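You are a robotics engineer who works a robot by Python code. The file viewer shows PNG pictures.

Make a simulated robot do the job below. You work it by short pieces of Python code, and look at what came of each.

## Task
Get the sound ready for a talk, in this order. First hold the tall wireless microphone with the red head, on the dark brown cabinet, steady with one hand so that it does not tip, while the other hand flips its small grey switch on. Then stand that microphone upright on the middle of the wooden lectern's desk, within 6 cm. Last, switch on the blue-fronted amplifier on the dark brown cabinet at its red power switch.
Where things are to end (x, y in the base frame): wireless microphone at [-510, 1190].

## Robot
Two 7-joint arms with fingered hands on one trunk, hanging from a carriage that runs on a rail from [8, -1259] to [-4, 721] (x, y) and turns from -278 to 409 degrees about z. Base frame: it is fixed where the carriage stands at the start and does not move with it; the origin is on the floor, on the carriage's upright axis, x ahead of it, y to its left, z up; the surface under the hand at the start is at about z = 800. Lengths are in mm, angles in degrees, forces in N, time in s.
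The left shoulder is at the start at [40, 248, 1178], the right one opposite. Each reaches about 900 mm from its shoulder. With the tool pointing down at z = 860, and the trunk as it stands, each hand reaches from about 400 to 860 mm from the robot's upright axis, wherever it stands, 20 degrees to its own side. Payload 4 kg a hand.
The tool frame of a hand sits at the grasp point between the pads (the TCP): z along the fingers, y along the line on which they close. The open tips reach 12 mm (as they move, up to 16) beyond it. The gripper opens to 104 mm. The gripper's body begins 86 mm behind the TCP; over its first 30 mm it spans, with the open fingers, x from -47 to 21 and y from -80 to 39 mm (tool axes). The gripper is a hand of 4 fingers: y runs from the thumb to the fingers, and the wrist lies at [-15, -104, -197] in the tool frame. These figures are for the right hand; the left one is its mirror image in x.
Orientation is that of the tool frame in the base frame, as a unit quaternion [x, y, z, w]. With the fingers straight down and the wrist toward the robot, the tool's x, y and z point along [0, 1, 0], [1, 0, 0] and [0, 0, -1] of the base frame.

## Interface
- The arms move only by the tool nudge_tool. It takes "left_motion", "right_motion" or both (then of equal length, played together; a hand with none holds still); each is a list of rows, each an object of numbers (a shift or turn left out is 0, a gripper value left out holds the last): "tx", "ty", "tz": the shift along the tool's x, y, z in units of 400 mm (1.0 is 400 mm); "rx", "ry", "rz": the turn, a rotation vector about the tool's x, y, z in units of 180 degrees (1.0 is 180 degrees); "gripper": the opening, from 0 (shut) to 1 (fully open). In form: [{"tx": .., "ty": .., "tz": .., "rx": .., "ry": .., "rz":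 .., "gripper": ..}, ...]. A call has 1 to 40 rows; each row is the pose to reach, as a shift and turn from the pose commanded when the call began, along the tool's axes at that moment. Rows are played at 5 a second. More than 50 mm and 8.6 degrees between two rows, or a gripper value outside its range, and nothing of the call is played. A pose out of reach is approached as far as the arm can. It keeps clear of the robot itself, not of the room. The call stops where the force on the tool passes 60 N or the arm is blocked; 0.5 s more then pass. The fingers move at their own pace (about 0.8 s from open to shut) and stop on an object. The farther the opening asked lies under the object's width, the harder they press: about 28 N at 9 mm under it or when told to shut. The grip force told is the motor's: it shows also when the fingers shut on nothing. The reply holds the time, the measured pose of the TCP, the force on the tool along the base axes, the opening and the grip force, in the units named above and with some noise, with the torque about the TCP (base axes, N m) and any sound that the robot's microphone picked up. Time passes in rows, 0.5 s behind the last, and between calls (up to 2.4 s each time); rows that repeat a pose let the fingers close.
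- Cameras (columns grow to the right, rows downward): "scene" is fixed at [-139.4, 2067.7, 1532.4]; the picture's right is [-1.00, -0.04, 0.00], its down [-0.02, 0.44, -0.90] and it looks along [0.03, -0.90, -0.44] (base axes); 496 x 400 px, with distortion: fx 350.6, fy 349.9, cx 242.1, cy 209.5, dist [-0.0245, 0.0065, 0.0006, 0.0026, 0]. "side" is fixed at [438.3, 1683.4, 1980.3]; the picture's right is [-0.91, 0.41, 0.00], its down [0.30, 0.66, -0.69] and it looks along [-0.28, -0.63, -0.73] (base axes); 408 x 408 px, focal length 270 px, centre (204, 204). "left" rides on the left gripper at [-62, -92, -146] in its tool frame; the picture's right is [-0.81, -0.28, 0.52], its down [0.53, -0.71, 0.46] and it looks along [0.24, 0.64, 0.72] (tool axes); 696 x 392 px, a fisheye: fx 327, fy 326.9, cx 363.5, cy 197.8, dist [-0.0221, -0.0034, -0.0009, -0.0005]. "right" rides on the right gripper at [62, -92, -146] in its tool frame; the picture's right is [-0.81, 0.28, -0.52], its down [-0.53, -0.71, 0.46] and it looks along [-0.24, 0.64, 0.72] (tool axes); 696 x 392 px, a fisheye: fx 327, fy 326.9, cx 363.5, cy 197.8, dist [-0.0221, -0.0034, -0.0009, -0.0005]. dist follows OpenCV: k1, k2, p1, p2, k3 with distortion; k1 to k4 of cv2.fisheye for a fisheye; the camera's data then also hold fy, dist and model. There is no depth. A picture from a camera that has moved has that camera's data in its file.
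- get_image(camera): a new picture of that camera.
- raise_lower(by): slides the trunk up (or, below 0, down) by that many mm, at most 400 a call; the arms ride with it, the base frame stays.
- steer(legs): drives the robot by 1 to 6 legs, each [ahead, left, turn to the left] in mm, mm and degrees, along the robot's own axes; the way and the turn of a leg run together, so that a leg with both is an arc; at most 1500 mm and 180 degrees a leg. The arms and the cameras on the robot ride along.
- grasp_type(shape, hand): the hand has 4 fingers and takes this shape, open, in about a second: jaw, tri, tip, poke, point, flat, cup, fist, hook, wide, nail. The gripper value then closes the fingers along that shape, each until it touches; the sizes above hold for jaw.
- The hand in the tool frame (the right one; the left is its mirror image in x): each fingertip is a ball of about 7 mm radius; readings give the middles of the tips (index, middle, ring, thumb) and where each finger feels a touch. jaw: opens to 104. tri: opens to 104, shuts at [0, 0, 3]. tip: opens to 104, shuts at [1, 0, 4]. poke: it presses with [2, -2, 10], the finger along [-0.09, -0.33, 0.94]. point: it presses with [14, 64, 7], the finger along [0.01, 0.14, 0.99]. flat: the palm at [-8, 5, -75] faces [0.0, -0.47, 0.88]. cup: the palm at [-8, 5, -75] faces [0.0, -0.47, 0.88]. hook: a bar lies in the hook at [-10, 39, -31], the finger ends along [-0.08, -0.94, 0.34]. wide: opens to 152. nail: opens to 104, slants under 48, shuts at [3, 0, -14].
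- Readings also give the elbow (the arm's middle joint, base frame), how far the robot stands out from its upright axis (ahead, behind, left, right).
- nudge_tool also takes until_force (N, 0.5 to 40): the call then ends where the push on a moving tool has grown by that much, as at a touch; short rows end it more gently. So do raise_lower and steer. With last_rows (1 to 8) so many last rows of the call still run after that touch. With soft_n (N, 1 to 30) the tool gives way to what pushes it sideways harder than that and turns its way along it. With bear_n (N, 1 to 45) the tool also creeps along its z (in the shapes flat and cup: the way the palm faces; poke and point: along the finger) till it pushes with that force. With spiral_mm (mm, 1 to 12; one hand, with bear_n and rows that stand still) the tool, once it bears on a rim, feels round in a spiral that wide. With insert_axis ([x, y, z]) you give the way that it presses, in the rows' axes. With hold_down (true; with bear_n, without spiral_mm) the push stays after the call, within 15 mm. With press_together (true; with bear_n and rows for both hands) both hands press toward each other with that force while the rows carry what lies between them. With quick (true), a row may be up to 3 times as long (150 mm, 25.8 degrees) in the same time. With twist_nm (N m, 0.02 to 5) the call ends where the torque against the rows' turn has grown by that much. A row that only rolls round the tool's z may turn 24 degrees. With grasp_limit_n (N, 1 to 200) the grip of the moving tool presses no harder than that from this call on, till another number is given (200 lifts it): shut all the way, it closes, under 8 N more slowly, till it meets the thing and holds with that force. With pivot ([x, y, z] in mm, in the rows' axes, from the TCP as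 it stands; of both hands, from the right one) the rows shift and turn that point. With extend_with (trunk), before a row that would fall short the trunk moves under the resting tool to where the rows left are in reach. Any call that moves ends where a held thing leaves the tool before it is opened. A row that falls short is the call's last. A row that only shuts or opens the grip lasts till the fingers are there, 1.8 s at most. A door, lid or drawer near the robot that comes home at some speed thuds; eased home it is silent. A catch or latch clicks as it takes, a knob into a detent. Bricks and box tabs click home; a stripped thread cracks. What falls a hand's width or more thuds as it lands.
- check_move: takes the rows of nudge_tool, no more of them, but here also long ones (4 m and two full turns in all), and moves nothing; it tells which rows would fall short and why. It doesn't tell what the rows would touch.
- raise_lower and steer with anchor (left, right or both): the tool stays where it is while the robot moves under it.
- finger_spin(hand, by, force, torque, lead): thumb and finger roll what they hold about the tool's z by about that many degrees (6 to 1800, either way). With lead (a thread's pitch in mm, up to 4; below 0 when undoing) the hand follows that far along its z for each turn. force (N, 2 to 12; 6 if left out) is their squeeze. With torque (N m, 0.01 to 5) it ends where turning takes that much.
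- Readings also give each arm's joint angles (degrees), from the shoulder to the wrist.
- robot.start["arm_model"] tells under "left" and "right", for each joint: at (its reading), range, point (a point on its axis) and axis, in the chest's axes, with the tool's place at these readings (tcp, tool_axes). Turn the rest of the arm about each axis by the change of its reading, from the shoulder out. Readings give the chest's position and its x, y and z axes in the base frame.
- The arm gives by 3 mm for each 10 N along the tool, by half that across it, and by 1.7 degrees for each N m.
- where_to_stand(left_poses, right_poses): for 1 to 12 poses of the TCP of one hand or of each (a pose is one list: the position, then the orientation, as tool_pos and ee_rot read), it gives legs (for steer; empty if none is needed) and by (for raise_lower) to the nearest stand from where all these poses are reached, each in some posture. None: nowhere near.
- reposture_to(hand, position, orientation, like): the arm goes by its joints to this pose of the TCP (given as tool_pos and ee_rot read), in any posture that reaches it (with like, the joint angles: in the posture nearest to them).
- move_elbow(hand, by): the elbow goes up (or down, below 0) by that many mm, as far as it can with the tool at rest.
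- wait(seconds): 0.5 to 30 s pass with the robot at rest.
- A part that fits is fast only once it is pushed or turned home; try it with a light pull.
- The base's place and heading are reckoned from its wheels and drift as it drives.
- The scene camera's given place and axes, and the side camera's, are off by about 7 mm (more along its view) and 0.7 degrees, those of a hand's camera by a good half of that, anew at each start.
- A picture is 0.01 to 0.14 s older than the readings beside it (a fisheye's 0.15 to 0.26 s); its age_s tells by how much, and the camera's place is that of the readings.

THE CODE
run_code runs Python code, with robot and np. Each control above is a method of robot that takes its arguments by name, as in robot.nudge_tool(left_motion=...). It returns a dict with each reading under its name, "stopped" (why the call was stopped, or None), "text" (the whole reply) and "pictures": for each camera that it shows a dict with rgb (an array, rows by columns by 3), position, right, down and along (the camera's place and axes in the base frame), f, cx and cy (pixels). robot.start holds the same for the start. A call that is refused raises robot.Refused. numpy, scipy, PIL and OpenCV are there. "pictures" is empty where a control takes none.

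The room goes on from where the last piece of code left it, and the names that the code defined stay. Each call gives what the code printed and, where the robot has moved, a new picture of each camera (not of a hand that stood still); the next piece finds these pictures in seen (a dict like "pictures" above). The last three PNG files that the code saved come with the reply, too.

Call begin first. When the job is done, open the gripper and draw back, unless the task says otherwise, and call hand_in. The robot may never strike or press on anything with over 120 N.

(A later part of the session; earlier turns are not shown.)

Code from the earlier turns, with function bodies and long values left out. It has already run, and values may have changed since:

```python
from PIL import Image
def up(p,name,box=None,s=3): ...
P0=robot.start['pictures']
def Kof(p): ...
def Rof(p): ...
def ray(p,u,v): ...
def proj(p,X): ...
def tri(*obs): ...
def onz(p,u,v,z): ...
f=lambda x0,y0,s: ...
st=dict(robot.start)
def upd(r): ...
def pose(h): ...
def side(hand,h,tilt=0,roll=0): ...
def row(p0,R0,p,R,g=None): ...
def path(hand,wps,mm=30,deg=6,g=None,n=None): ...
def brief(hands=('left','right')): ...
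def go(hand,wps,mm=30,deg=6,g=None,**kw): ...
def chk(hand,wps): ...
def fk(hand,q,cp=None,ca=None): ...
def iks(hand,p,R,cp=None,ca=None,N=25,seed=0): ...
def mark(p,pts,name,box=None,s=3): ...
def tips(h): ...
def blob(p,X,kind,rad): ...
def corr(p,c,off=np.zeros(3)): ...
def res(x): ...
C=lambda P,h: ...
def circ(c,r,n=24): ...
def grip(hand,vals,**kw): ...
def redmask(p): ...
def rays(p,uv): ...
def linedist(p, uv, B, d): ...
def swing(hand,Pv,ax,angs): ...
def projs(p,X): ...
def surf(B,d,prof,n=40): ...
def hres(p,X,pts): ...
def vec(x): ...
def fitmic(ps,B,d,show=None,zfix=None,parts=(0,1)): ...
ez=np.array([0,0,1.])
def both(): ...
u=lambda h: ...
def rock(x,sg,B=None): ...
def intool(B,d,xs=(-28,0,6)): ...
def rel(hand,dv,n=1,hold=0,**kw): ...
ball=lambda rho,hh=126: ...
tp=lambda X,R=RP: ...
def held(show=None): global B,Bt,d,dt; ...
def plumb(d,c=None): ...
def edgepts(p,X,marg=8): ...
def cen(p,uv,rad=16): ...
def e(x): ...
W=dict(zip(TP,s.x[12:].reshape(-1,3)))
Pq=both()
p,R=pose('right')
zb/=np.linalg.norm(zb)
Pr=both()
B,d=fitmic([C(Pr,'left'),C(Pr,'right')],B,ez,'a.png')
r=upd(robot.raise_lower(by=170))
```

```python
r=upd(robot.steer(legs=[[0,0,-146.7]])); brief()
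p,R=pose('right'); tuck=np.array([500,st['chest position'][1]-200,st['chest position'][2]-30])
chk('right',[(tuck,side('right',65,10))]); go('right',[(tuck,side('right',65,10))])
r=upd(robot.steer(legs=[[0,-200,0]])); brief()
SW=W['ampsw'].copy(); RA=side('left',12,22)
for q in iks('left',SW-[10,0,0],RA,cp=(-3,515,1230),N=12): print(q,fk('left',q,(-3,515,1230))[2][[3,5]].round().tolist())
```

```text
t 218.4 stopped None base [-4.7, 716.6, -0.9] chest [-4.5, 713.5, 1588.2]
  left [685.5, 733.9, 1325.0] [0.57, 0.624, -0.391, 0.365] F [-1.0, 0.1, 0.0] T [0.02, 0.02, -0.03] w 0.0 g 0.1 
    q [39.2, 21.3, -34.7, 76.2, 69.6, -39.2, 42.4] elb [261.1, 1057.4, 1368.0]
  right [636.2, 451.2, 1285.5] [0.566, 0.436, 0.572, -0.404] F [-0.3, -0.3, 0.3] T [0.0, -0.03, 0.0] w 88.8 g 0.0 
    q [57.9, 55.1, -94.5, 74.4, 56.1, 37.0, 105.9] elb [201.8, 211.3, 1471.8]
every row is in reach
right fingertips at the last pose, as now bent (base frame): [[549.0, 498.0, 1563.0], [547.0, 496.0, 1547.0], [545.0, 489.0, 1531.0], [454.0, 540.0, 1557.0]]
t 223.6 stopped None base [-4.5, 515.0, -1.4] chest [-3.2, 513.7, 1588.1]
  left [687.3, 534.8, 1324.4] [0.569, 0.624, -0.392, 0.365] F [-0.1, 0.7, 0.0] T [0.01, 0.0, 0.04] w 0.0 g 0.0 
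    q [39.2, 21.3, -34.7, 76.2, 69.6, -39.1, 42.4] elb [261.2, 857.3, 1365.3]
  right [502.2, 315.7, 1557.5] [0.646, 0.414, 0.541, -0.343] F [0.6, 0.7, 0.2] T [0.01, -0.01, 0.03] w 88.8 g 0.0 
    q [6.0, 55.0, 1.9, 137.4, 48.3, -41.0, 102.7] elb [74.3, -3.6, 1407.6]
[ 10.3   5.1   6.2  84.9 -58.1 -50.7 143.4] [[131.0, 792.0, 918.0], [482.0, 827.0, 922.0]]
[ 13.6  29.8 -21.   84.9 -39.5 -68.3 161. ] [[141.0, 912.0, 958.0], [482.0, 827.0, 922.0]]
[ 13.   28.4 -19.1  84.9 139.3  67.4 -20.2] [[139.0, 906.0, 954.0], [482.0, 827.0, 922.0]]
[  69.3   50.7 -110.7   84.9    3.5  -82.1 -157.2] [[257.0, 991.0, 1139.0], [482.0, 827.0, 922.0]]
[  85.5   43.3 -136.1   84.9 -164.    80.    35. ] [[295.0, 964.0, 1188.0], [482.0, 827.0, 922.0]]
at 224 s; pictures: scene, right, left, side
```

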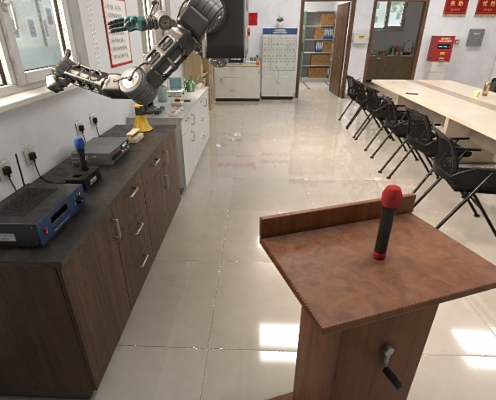

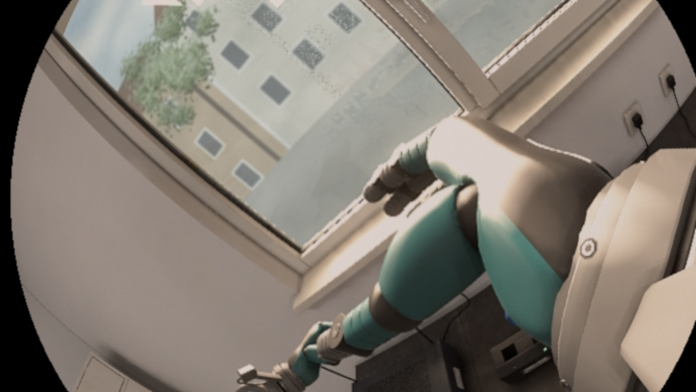

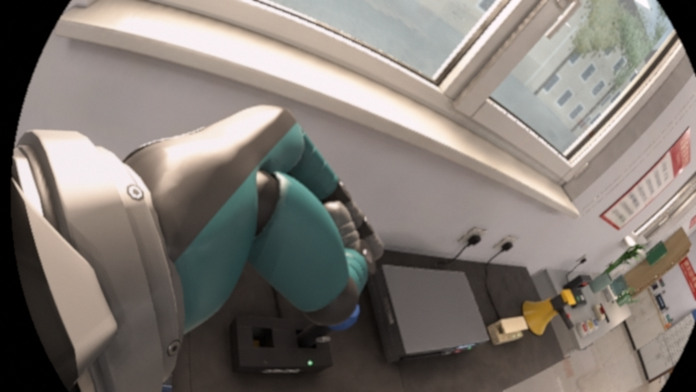

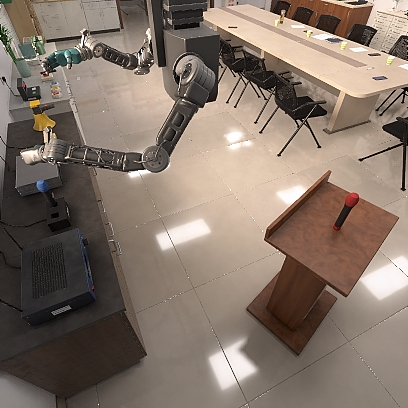

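```python
RA=side('left',6,24); dz=358
pre=np.array([545,960,905.+dz])
chk('left',[([640,750,1300],side('left',-45,25)),(pre,RA),(SW+[-60,0,dz],RA),(SW+[0,0,dz],RA)])
```

```text
every row is in reach
left fingertips at the last pose, as now bent (base frame): [[657.0, 970.0, 1221.0], [608.0, 960.0, 1232.0], [593.0, 956.0, 1221.0], [619.0, 962.0, 1243.0]]
at 224 s; pictures: scene, side
```

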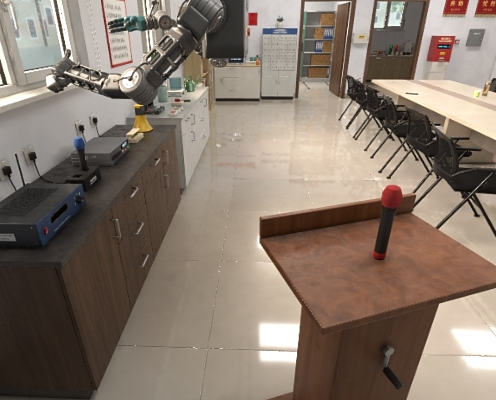

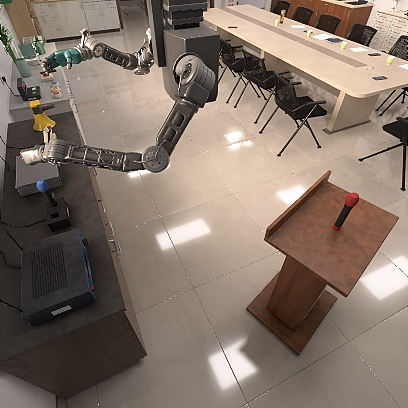

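```python
go('left',[([640,750,1300],side('left',-45,25)),(pre,RA)]); brief(['left'])
r=upd(robot.raise_lower(by=-300)); print(r['stopped']); A0=both()
r=upd(robot.raise_lower(by=-58,until_force=6)); brief(); A1=both()
for P,nm in ((A0,'a.png'),(A1,'b.png')):
    c=proj(C(P,'left'),SW).astype(int); print(c); mark(C(P,'left'),[SW],nm,(c[0]-70,c[1]-60,c[0]+70,c[1]+60),6)
```

```text
t 227.5 stopped None base [-1.3, 512.9, -1.3] chest [-2.7, 512.7, 1588.3]
  left [546.2, 961.5, 1264.5] [-0.043, 0.836, 0.028, 0.546] F [-0.6, -0.6, 0.1] T [0.01, 0.0, -0.02] w 0.0 g 0.0 
    q [-9.4, 13.3, 5.6, 113.1, -41.2, -56.8, 132.8] elb [24.6, 839.0, 1273.4]
None
t 236.0 stopped None base [-1.3, 512.9, -1.3] chest [-2.4, 513.2, 1230.9]
  left [545.3, 959.6, 905.1] [-0.043, 0.837, 0.029, 0.545] F [-0.1, 0.4, 0.0] T [-0.02, 0.0, 0.01] w 0.0 g 0.1 
    q [-9.5, 13.9, 5.1, 112.9, -41.3, -57.1, 133.4] elb [22.9, 838.6, 916.3]
  right [502.7, 315.5, 1199.8] [0.647, 0.414, 0.541, -0.344] F [-0.2, -0.3, -0.2] T [0.0, 0.0, -0.02] w 88.8 g 0.1 
    q [5.8, 54.9, 2.0, 137.3, 48.2, -40.9, 102.5] elb [79.0, -0.0, 1048.8]
[396 324]
[437 294]
at 236 s; pictures: scene, right, left, side, a.png, b.png
```

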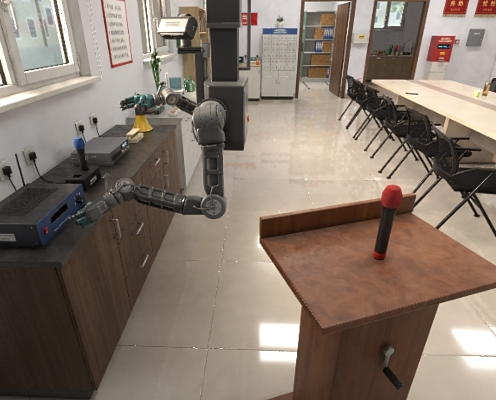

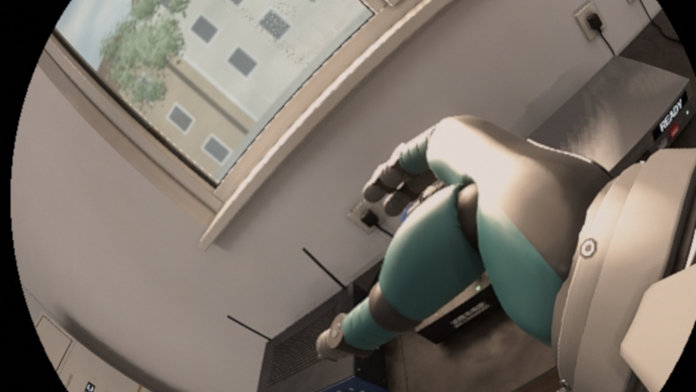

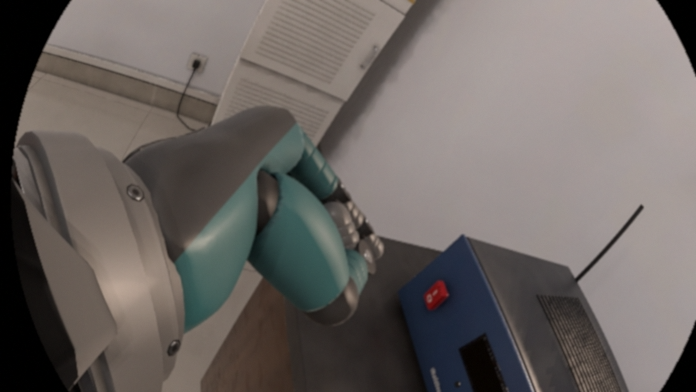

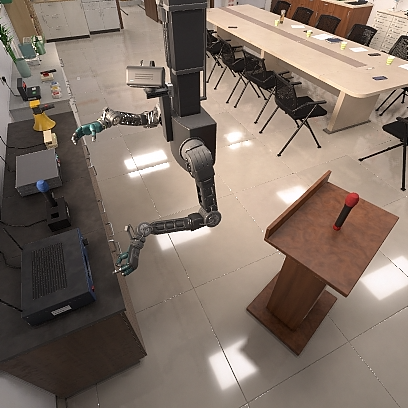

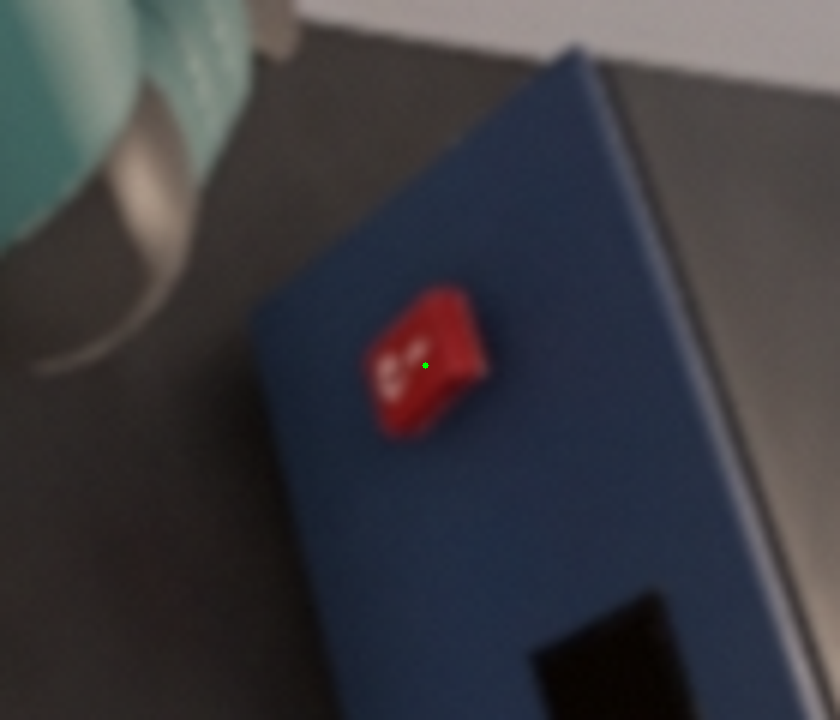

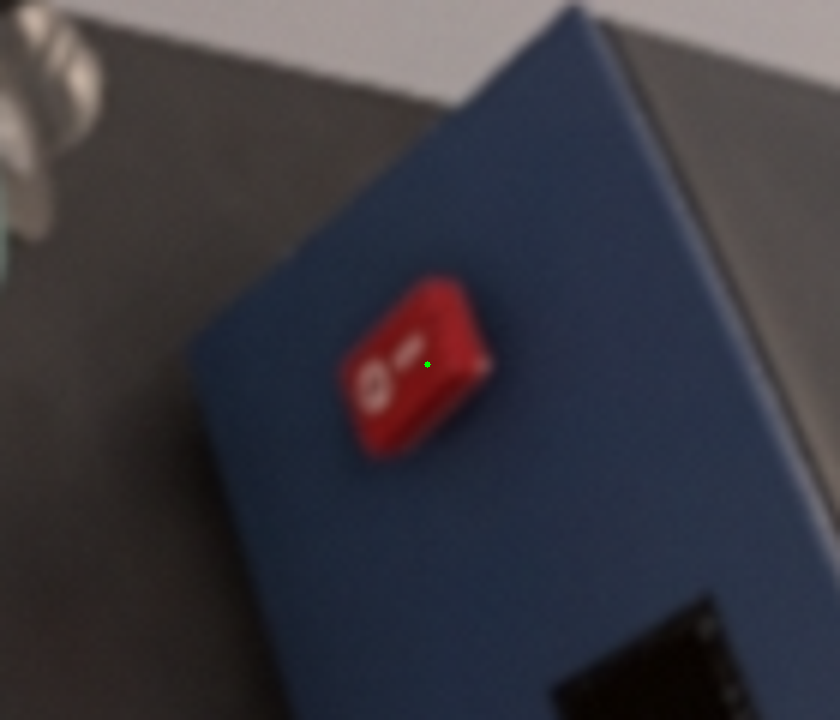

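```python
go('left',[([590,1025,895],RA)],mm=12,until_force=5); upd(robot.wait(seconds=.5)); A2=both()
go('left',[([610,968,876],RA)],mm=12,until_force=5); upd(robot.wait(seconds=.5)); A3=both(); brief(['left'])
org={}
for P,nm in ((A1,'a.png'),(A2,'b.png'),(A3,'c.png')):
    c=proj(C(P,'left'),SW).astype(int); org[nm]=c-30; print(c); up(P['left'],nm,(c[0]-30,c[1]-30,c[0]+30,c[1]+30),12)
```

```text
t 244.5 stopped None base [-1.3, 512.9, -1.3] chest [-3.7, 512.9, 1231.0]
  left [608.3, 967.9, 875.7] [-0.044, 0.839, 0.028, 0.541] F [-0.2, -0.1, 0.0] T [0.01, -0.01, -0.01] w 0.0 g 0.1 
    q [1.5, 13.4, 3.1, 97.2, -43.9, -53.1, 136.3] elb [84.9, 834.1, 916.5]
[437 294]
[431 361]
[410 271]
at 245 s; pictures: scene, left, side, a.png, b.png, c.png
```

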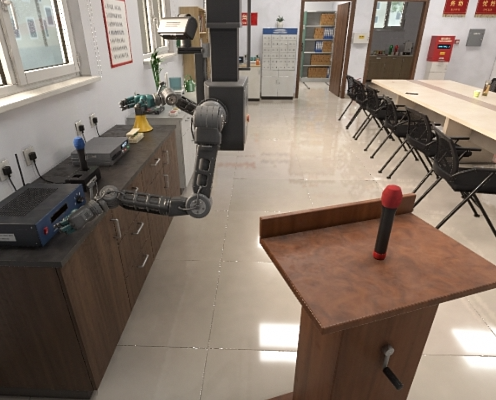

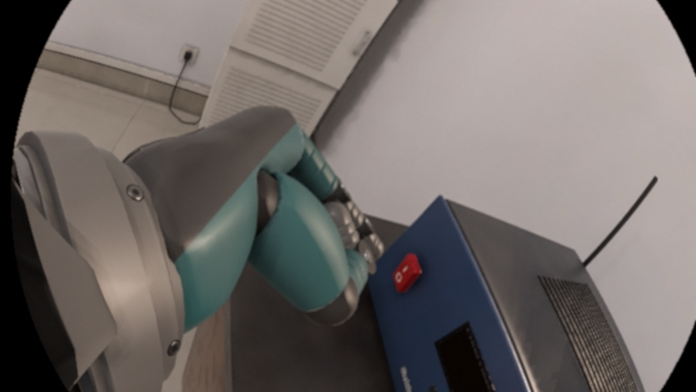

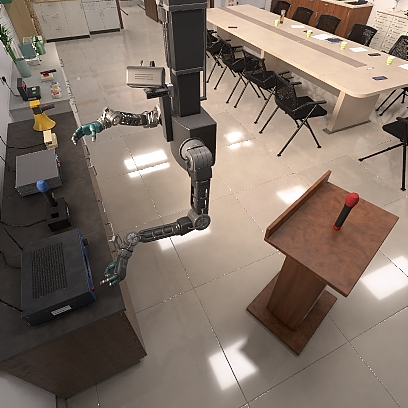

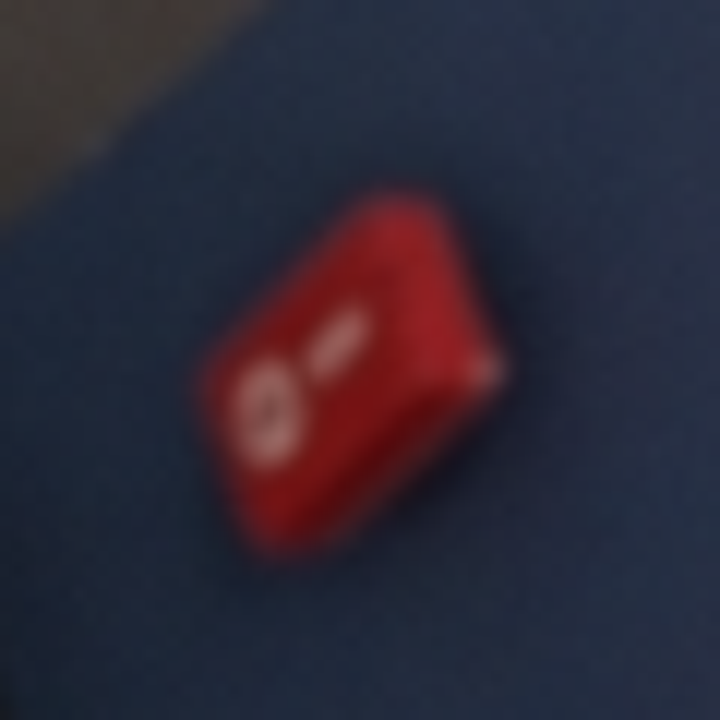

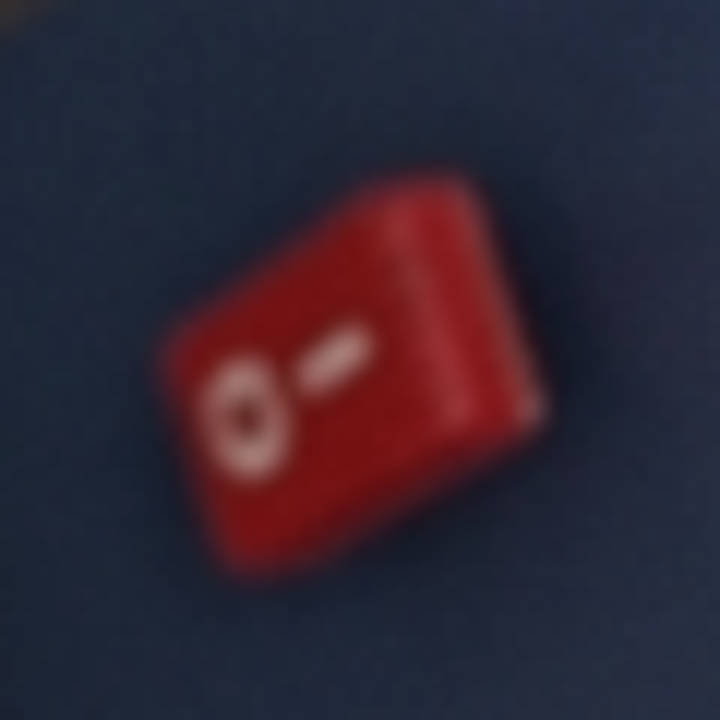

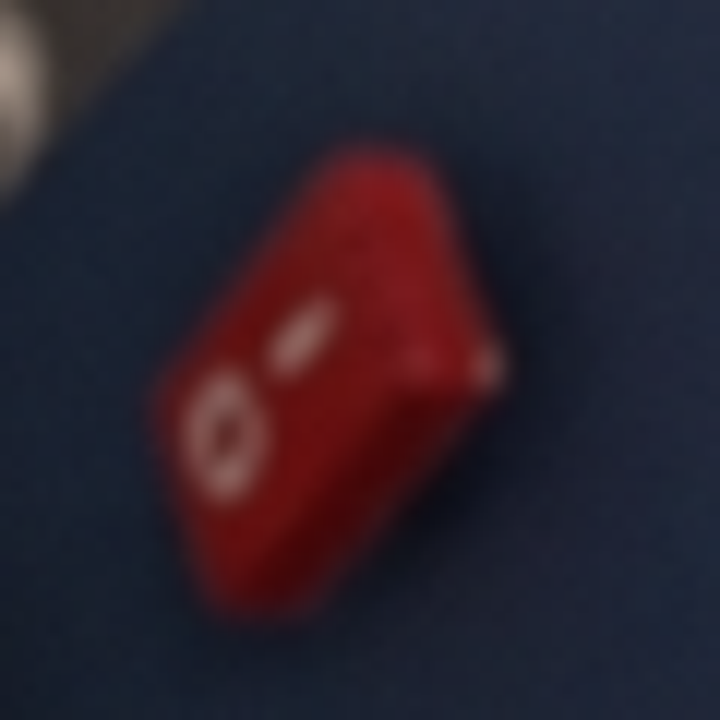

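```python
h0=f(326,264,6); h1,h2,h3=[f(*org[k],12) for k in ('a.png','b.png','c.png')]
cs_=[C(P,'left') for P in (A0,A1,A2,A3)]
def T4(a): return tri(*[(c,*h(*uv)) for c,h,uv in zip(cs_,(h0,h1,h2,h3),a) if uv])
I_=T4([(417,352),(337,347),(335,360),(302,338)]); O_=T4([(390,376),(268,412),(247,415),(224,436)])
print(I_,O_)
print('top near',T4([None,(425,385),(455,425),(418,372)])); print('top far',T4([None,(365,200),(380,190),(335,158)])); print('bot far',T4([None,(198,385),(158,355),(150,405)])); print('bot near',T4([None,(255,552),(232,580),(215,612)]))
```

```text
(array([649.5, 969.4, 863.7]), [array([-1.7,  0.7]), array([ 0.3, -0.2]), array([-0.6, -0.3]), array([ 1.5, -0.1])]) (array([651.7, 969.8, 853.9]), [array([-1.5,  0.8]), array([0.2, 0. ]), array([-0.7, -0.3]), array([ 1.6, -0.3])])
top near (array([648.8, 962.3, 870.6]), [array([ 0.6, -0.5]), array([-1. ,  0.2]), array([0.6, 0.1])])
top far (array([647.7, 976.1, 871.6]), [array([0.1, 0.3]), array([-1.1,  0.2]), array([ 1.1, -0.5])])
bot far (array([651.6, 975.4, 848.3]), [array([-0.,  0.]), array([-0.8,  0.2]), array([ 0.8, -0.2])])
bot near (array([651.2, 960.7, 849. ]), [array([ 0.3, -0. ]), array([-1.2,  0.2]), array([ 0.9, -0.2])])
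at 245 s; pictures: none, as the robot has not moved
```

```python
TIP=np.array(st['left_fingertips'][0]); print(TIP)
go('left',[(np.array([628,969,866.8])-RA.apply(TIP),RA)],mm=4,until_force=4); upd(robot.wait(seconds=.6)); t0=tips('left')[0]; print(t0,st['stopped'])
err=np.array([0,969-t0[1],866.8-t0[2]]); rel('left',np.array([8,0,0])+err,4,1); print(tips('left')[0])
r=rel('left',[16,0,0],20,until_force=5); print(r['stopped'],[l for l in r['text'].split('\n') if 'heard' in l],r['left_contact_force'],r.get('left_touch'),tips('left')[0])
A4=both(); up(A4['left'],'a.png',(310,170,490,330),5)
```

```text
[-1.3  0.7  2.1]
[628.9 969.5 867.7] None
[636.2 967.7 864.8]
stopped in row 15 (left hand): the force on the tool changed by as much as was asked; the commanded pose now lies on the row's line, as far along as the tool got ['heard: click'] [-5.0, 0.2, -0.3] [[-4.4, 3.4, 11.3], None, None, None] [643.6 969.  866.3]
at 251 s; pictures: scene, left, side, a.png
```

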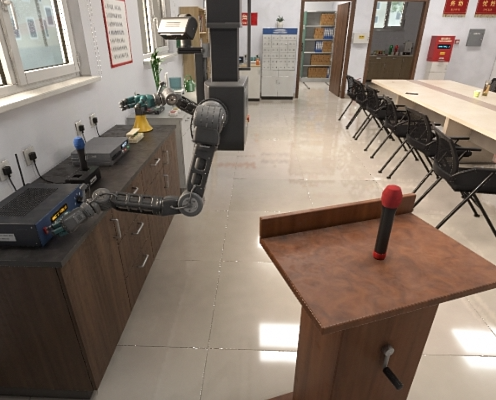

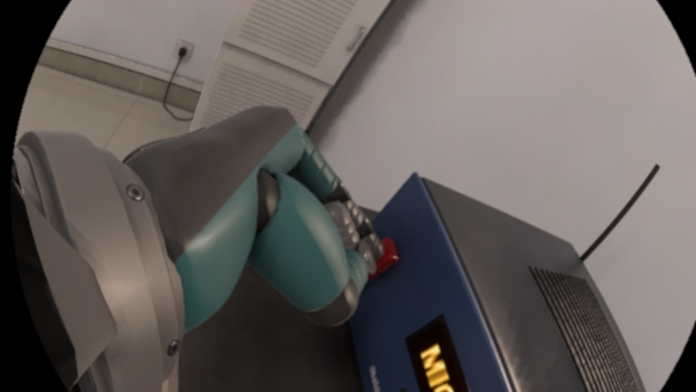

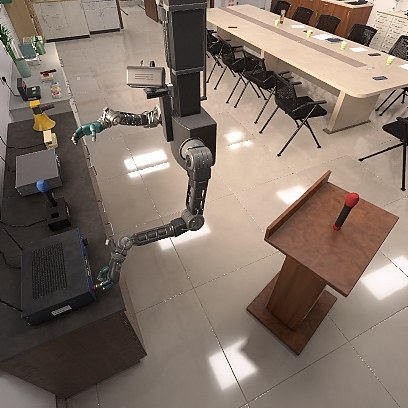

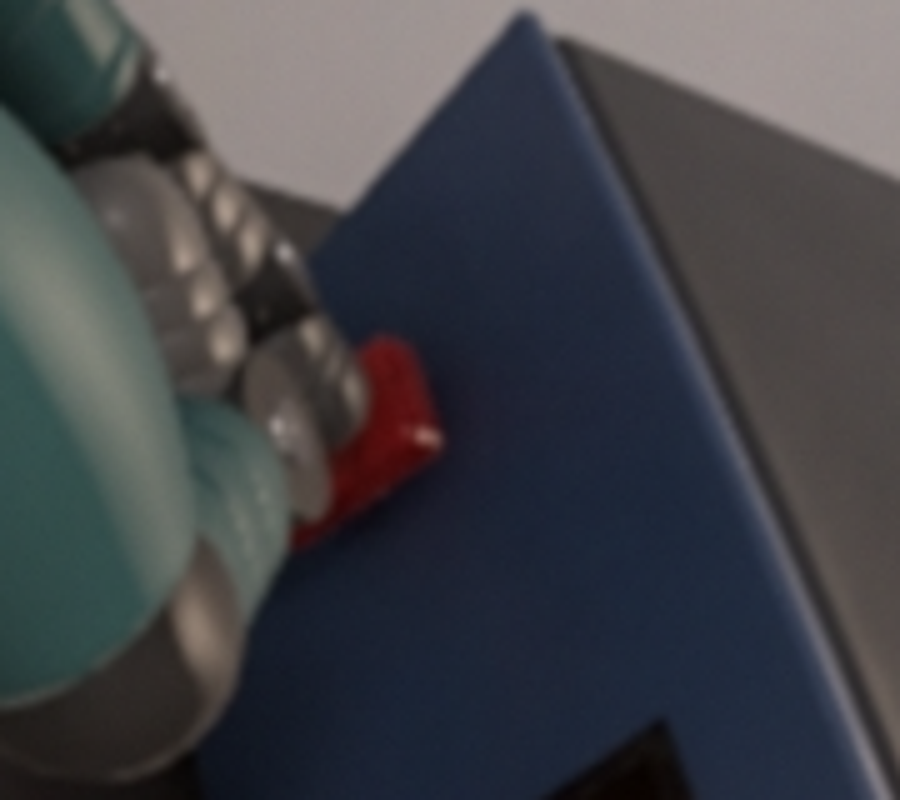

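```python
rel('left',[-40,0,3],8); go('left',[([540,900,915],RA)],mm=15); upd(robot.wait(seconds=1))
A5=both(); im=Image.fromarray(A5['left']['rgb']).crop((330,130,650,392)).resize((960,786),Image.BICUBIC).rotate(58,expand=True); im.save('a.png')
go('left',[([520,880,1060],side('left',-5,24))],mm=20)
r=upd(robot.grasp_type(shape='jaw',hand='left')); grip('right',[1,1]); r=upd(robot.wait(seconds=2)); brief()
Z={c:robot.get_image(camera=c)['pictures'][c] for c in ('scene','side')}
up(Z['side'],'b.png',(290,160,408,290),6)
a=Image.fromarray(P0['scene']['rgb']).crop((0,95,190,275)).resize((760,720),Image.BICUBIC); b=Image.fromarray(Z['scene']['rgb']).crop((0,95,190,275)).resize((760,720),Image.BICUBIC)
Image.fromarray(np.hstack([np.array(a),np.array(b)])).save('c.png')
X=np.array([-510,1188,931+197.]); print(tri(*[(C(Z,c),*cen(Z[c],proj(C(Z,c),X),12)) for c in Z]))
```

```text
t 262.9 stopped None base [-1.3, 512.9, -1.3] chest [-2.9, 513.8, 1230.6]
  left [521.3, 880.0, 1061.1] [0.033, 0.838, -0.024, 0.544] F [0.5, 0.1, 0.6] T [0.01, -0.01, 0.0] w 98.0 g 0.1 
    q [-4.7, 17.6, 2.1, 137.3, -25.8, -76.2, 112.6] elb [53.6, 861.4, 918.7]
  right [502.0, 315.0, 1199.6] [0.646, 0.414, 0.542, -0.343] F [0.5, -0.7, 0.2] T [0.05, 0.01, 0.0] w 101.7 g 0.0 
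    q [6.0, 55.0, 1.9, 137.3, 48.3, -41.0, 102.6] elb [75.9, -1.4, 1052.8]
(array([-511.8, 1186.3, 1126.1]), [array([ 0.1, -0.2]), array([-0.2,  0.3])])
at 264 s; pictures: scene, right, left, side, a.png, b.png, c.png
```

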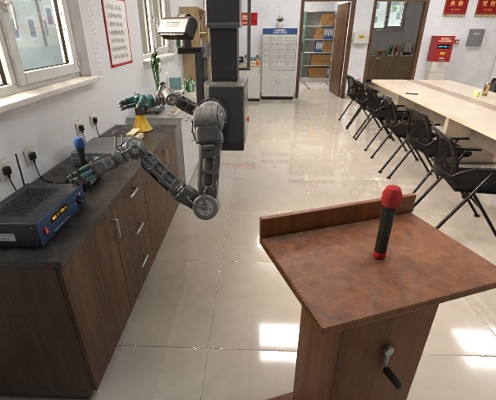

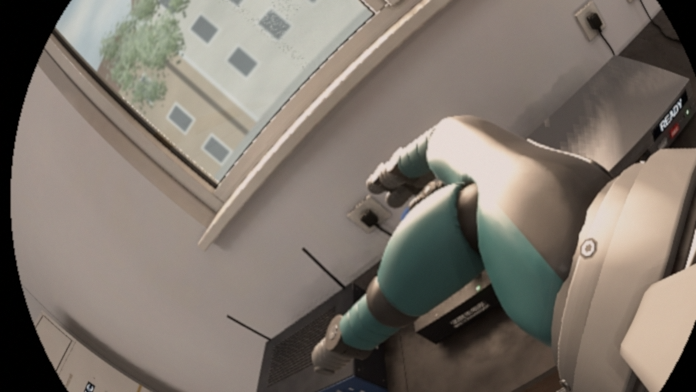

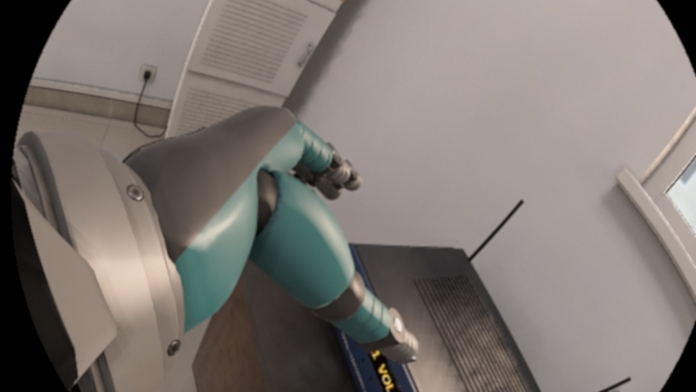

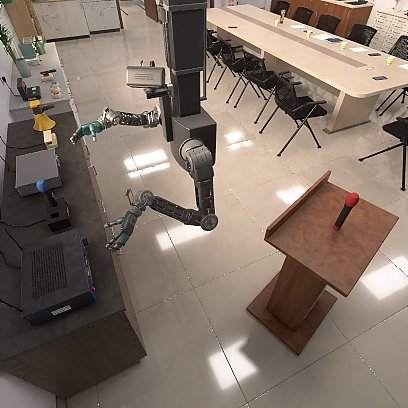

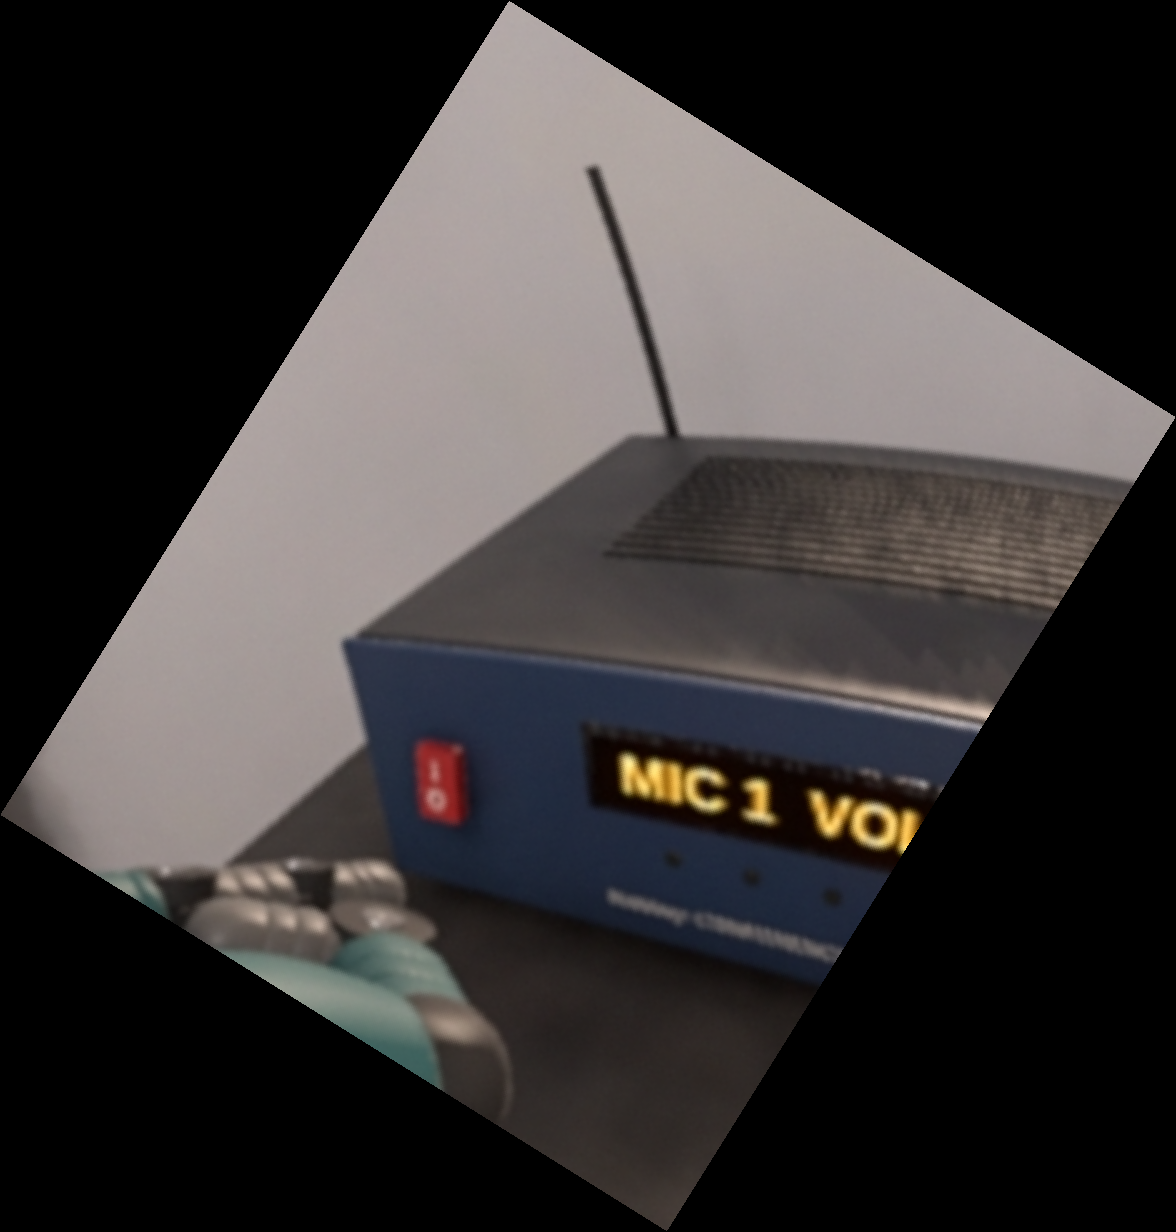

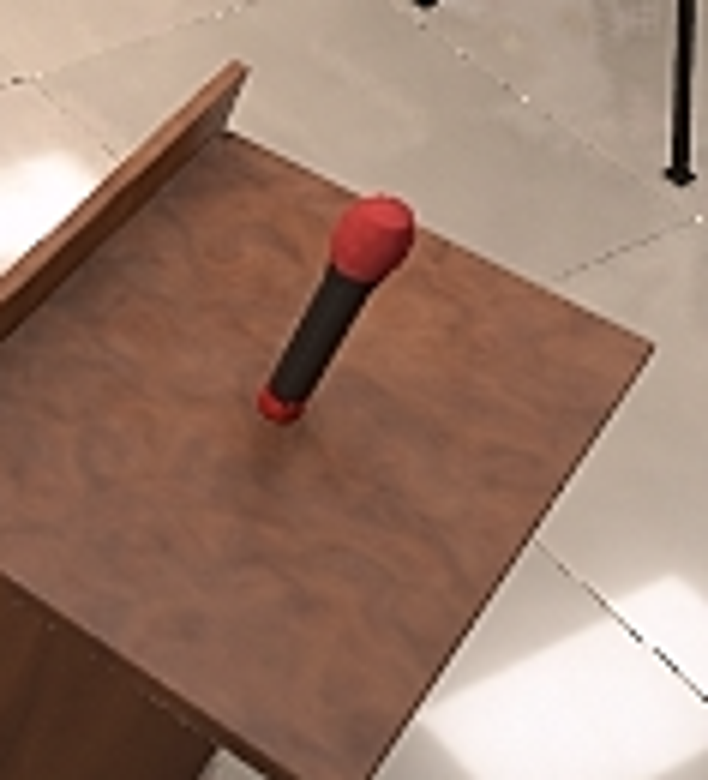

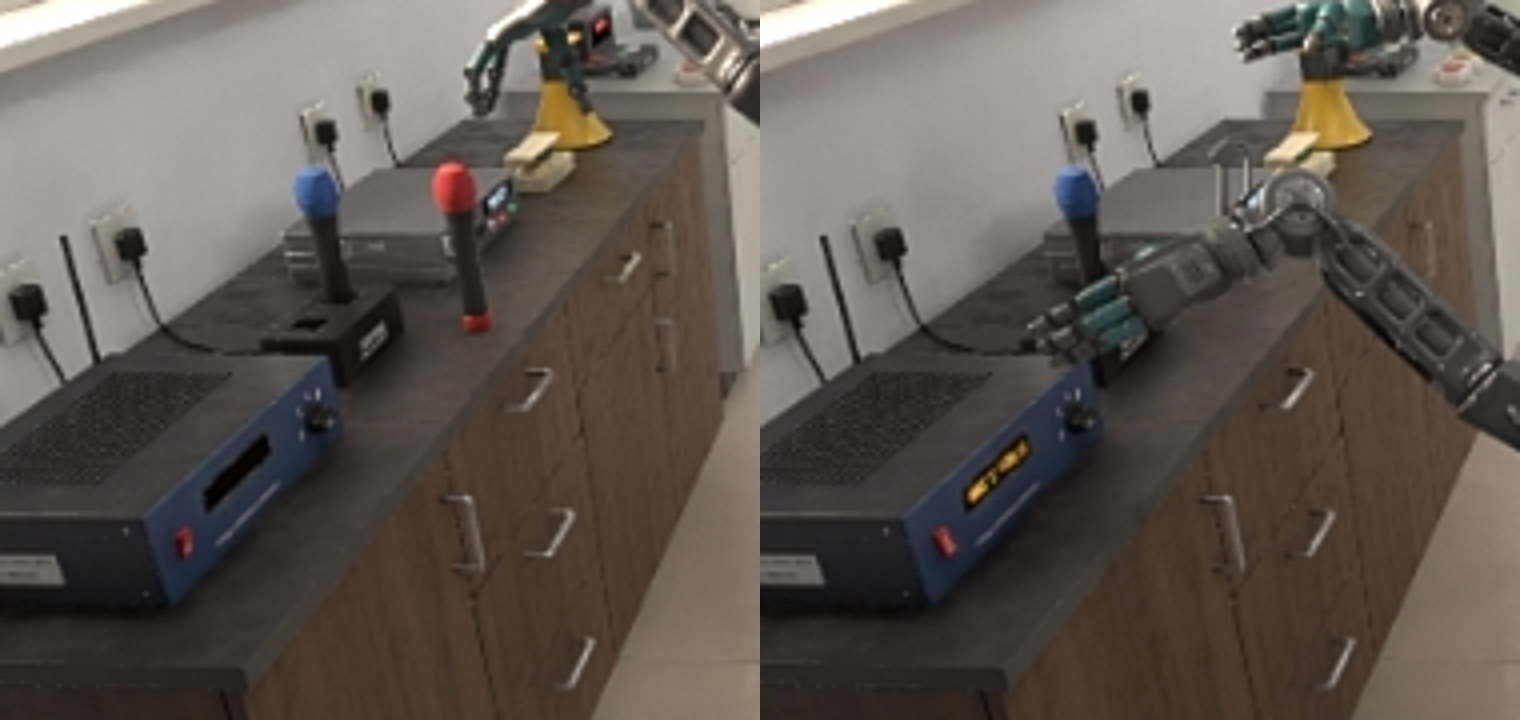

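Request:
hand_in()

```text
Handed in.
```

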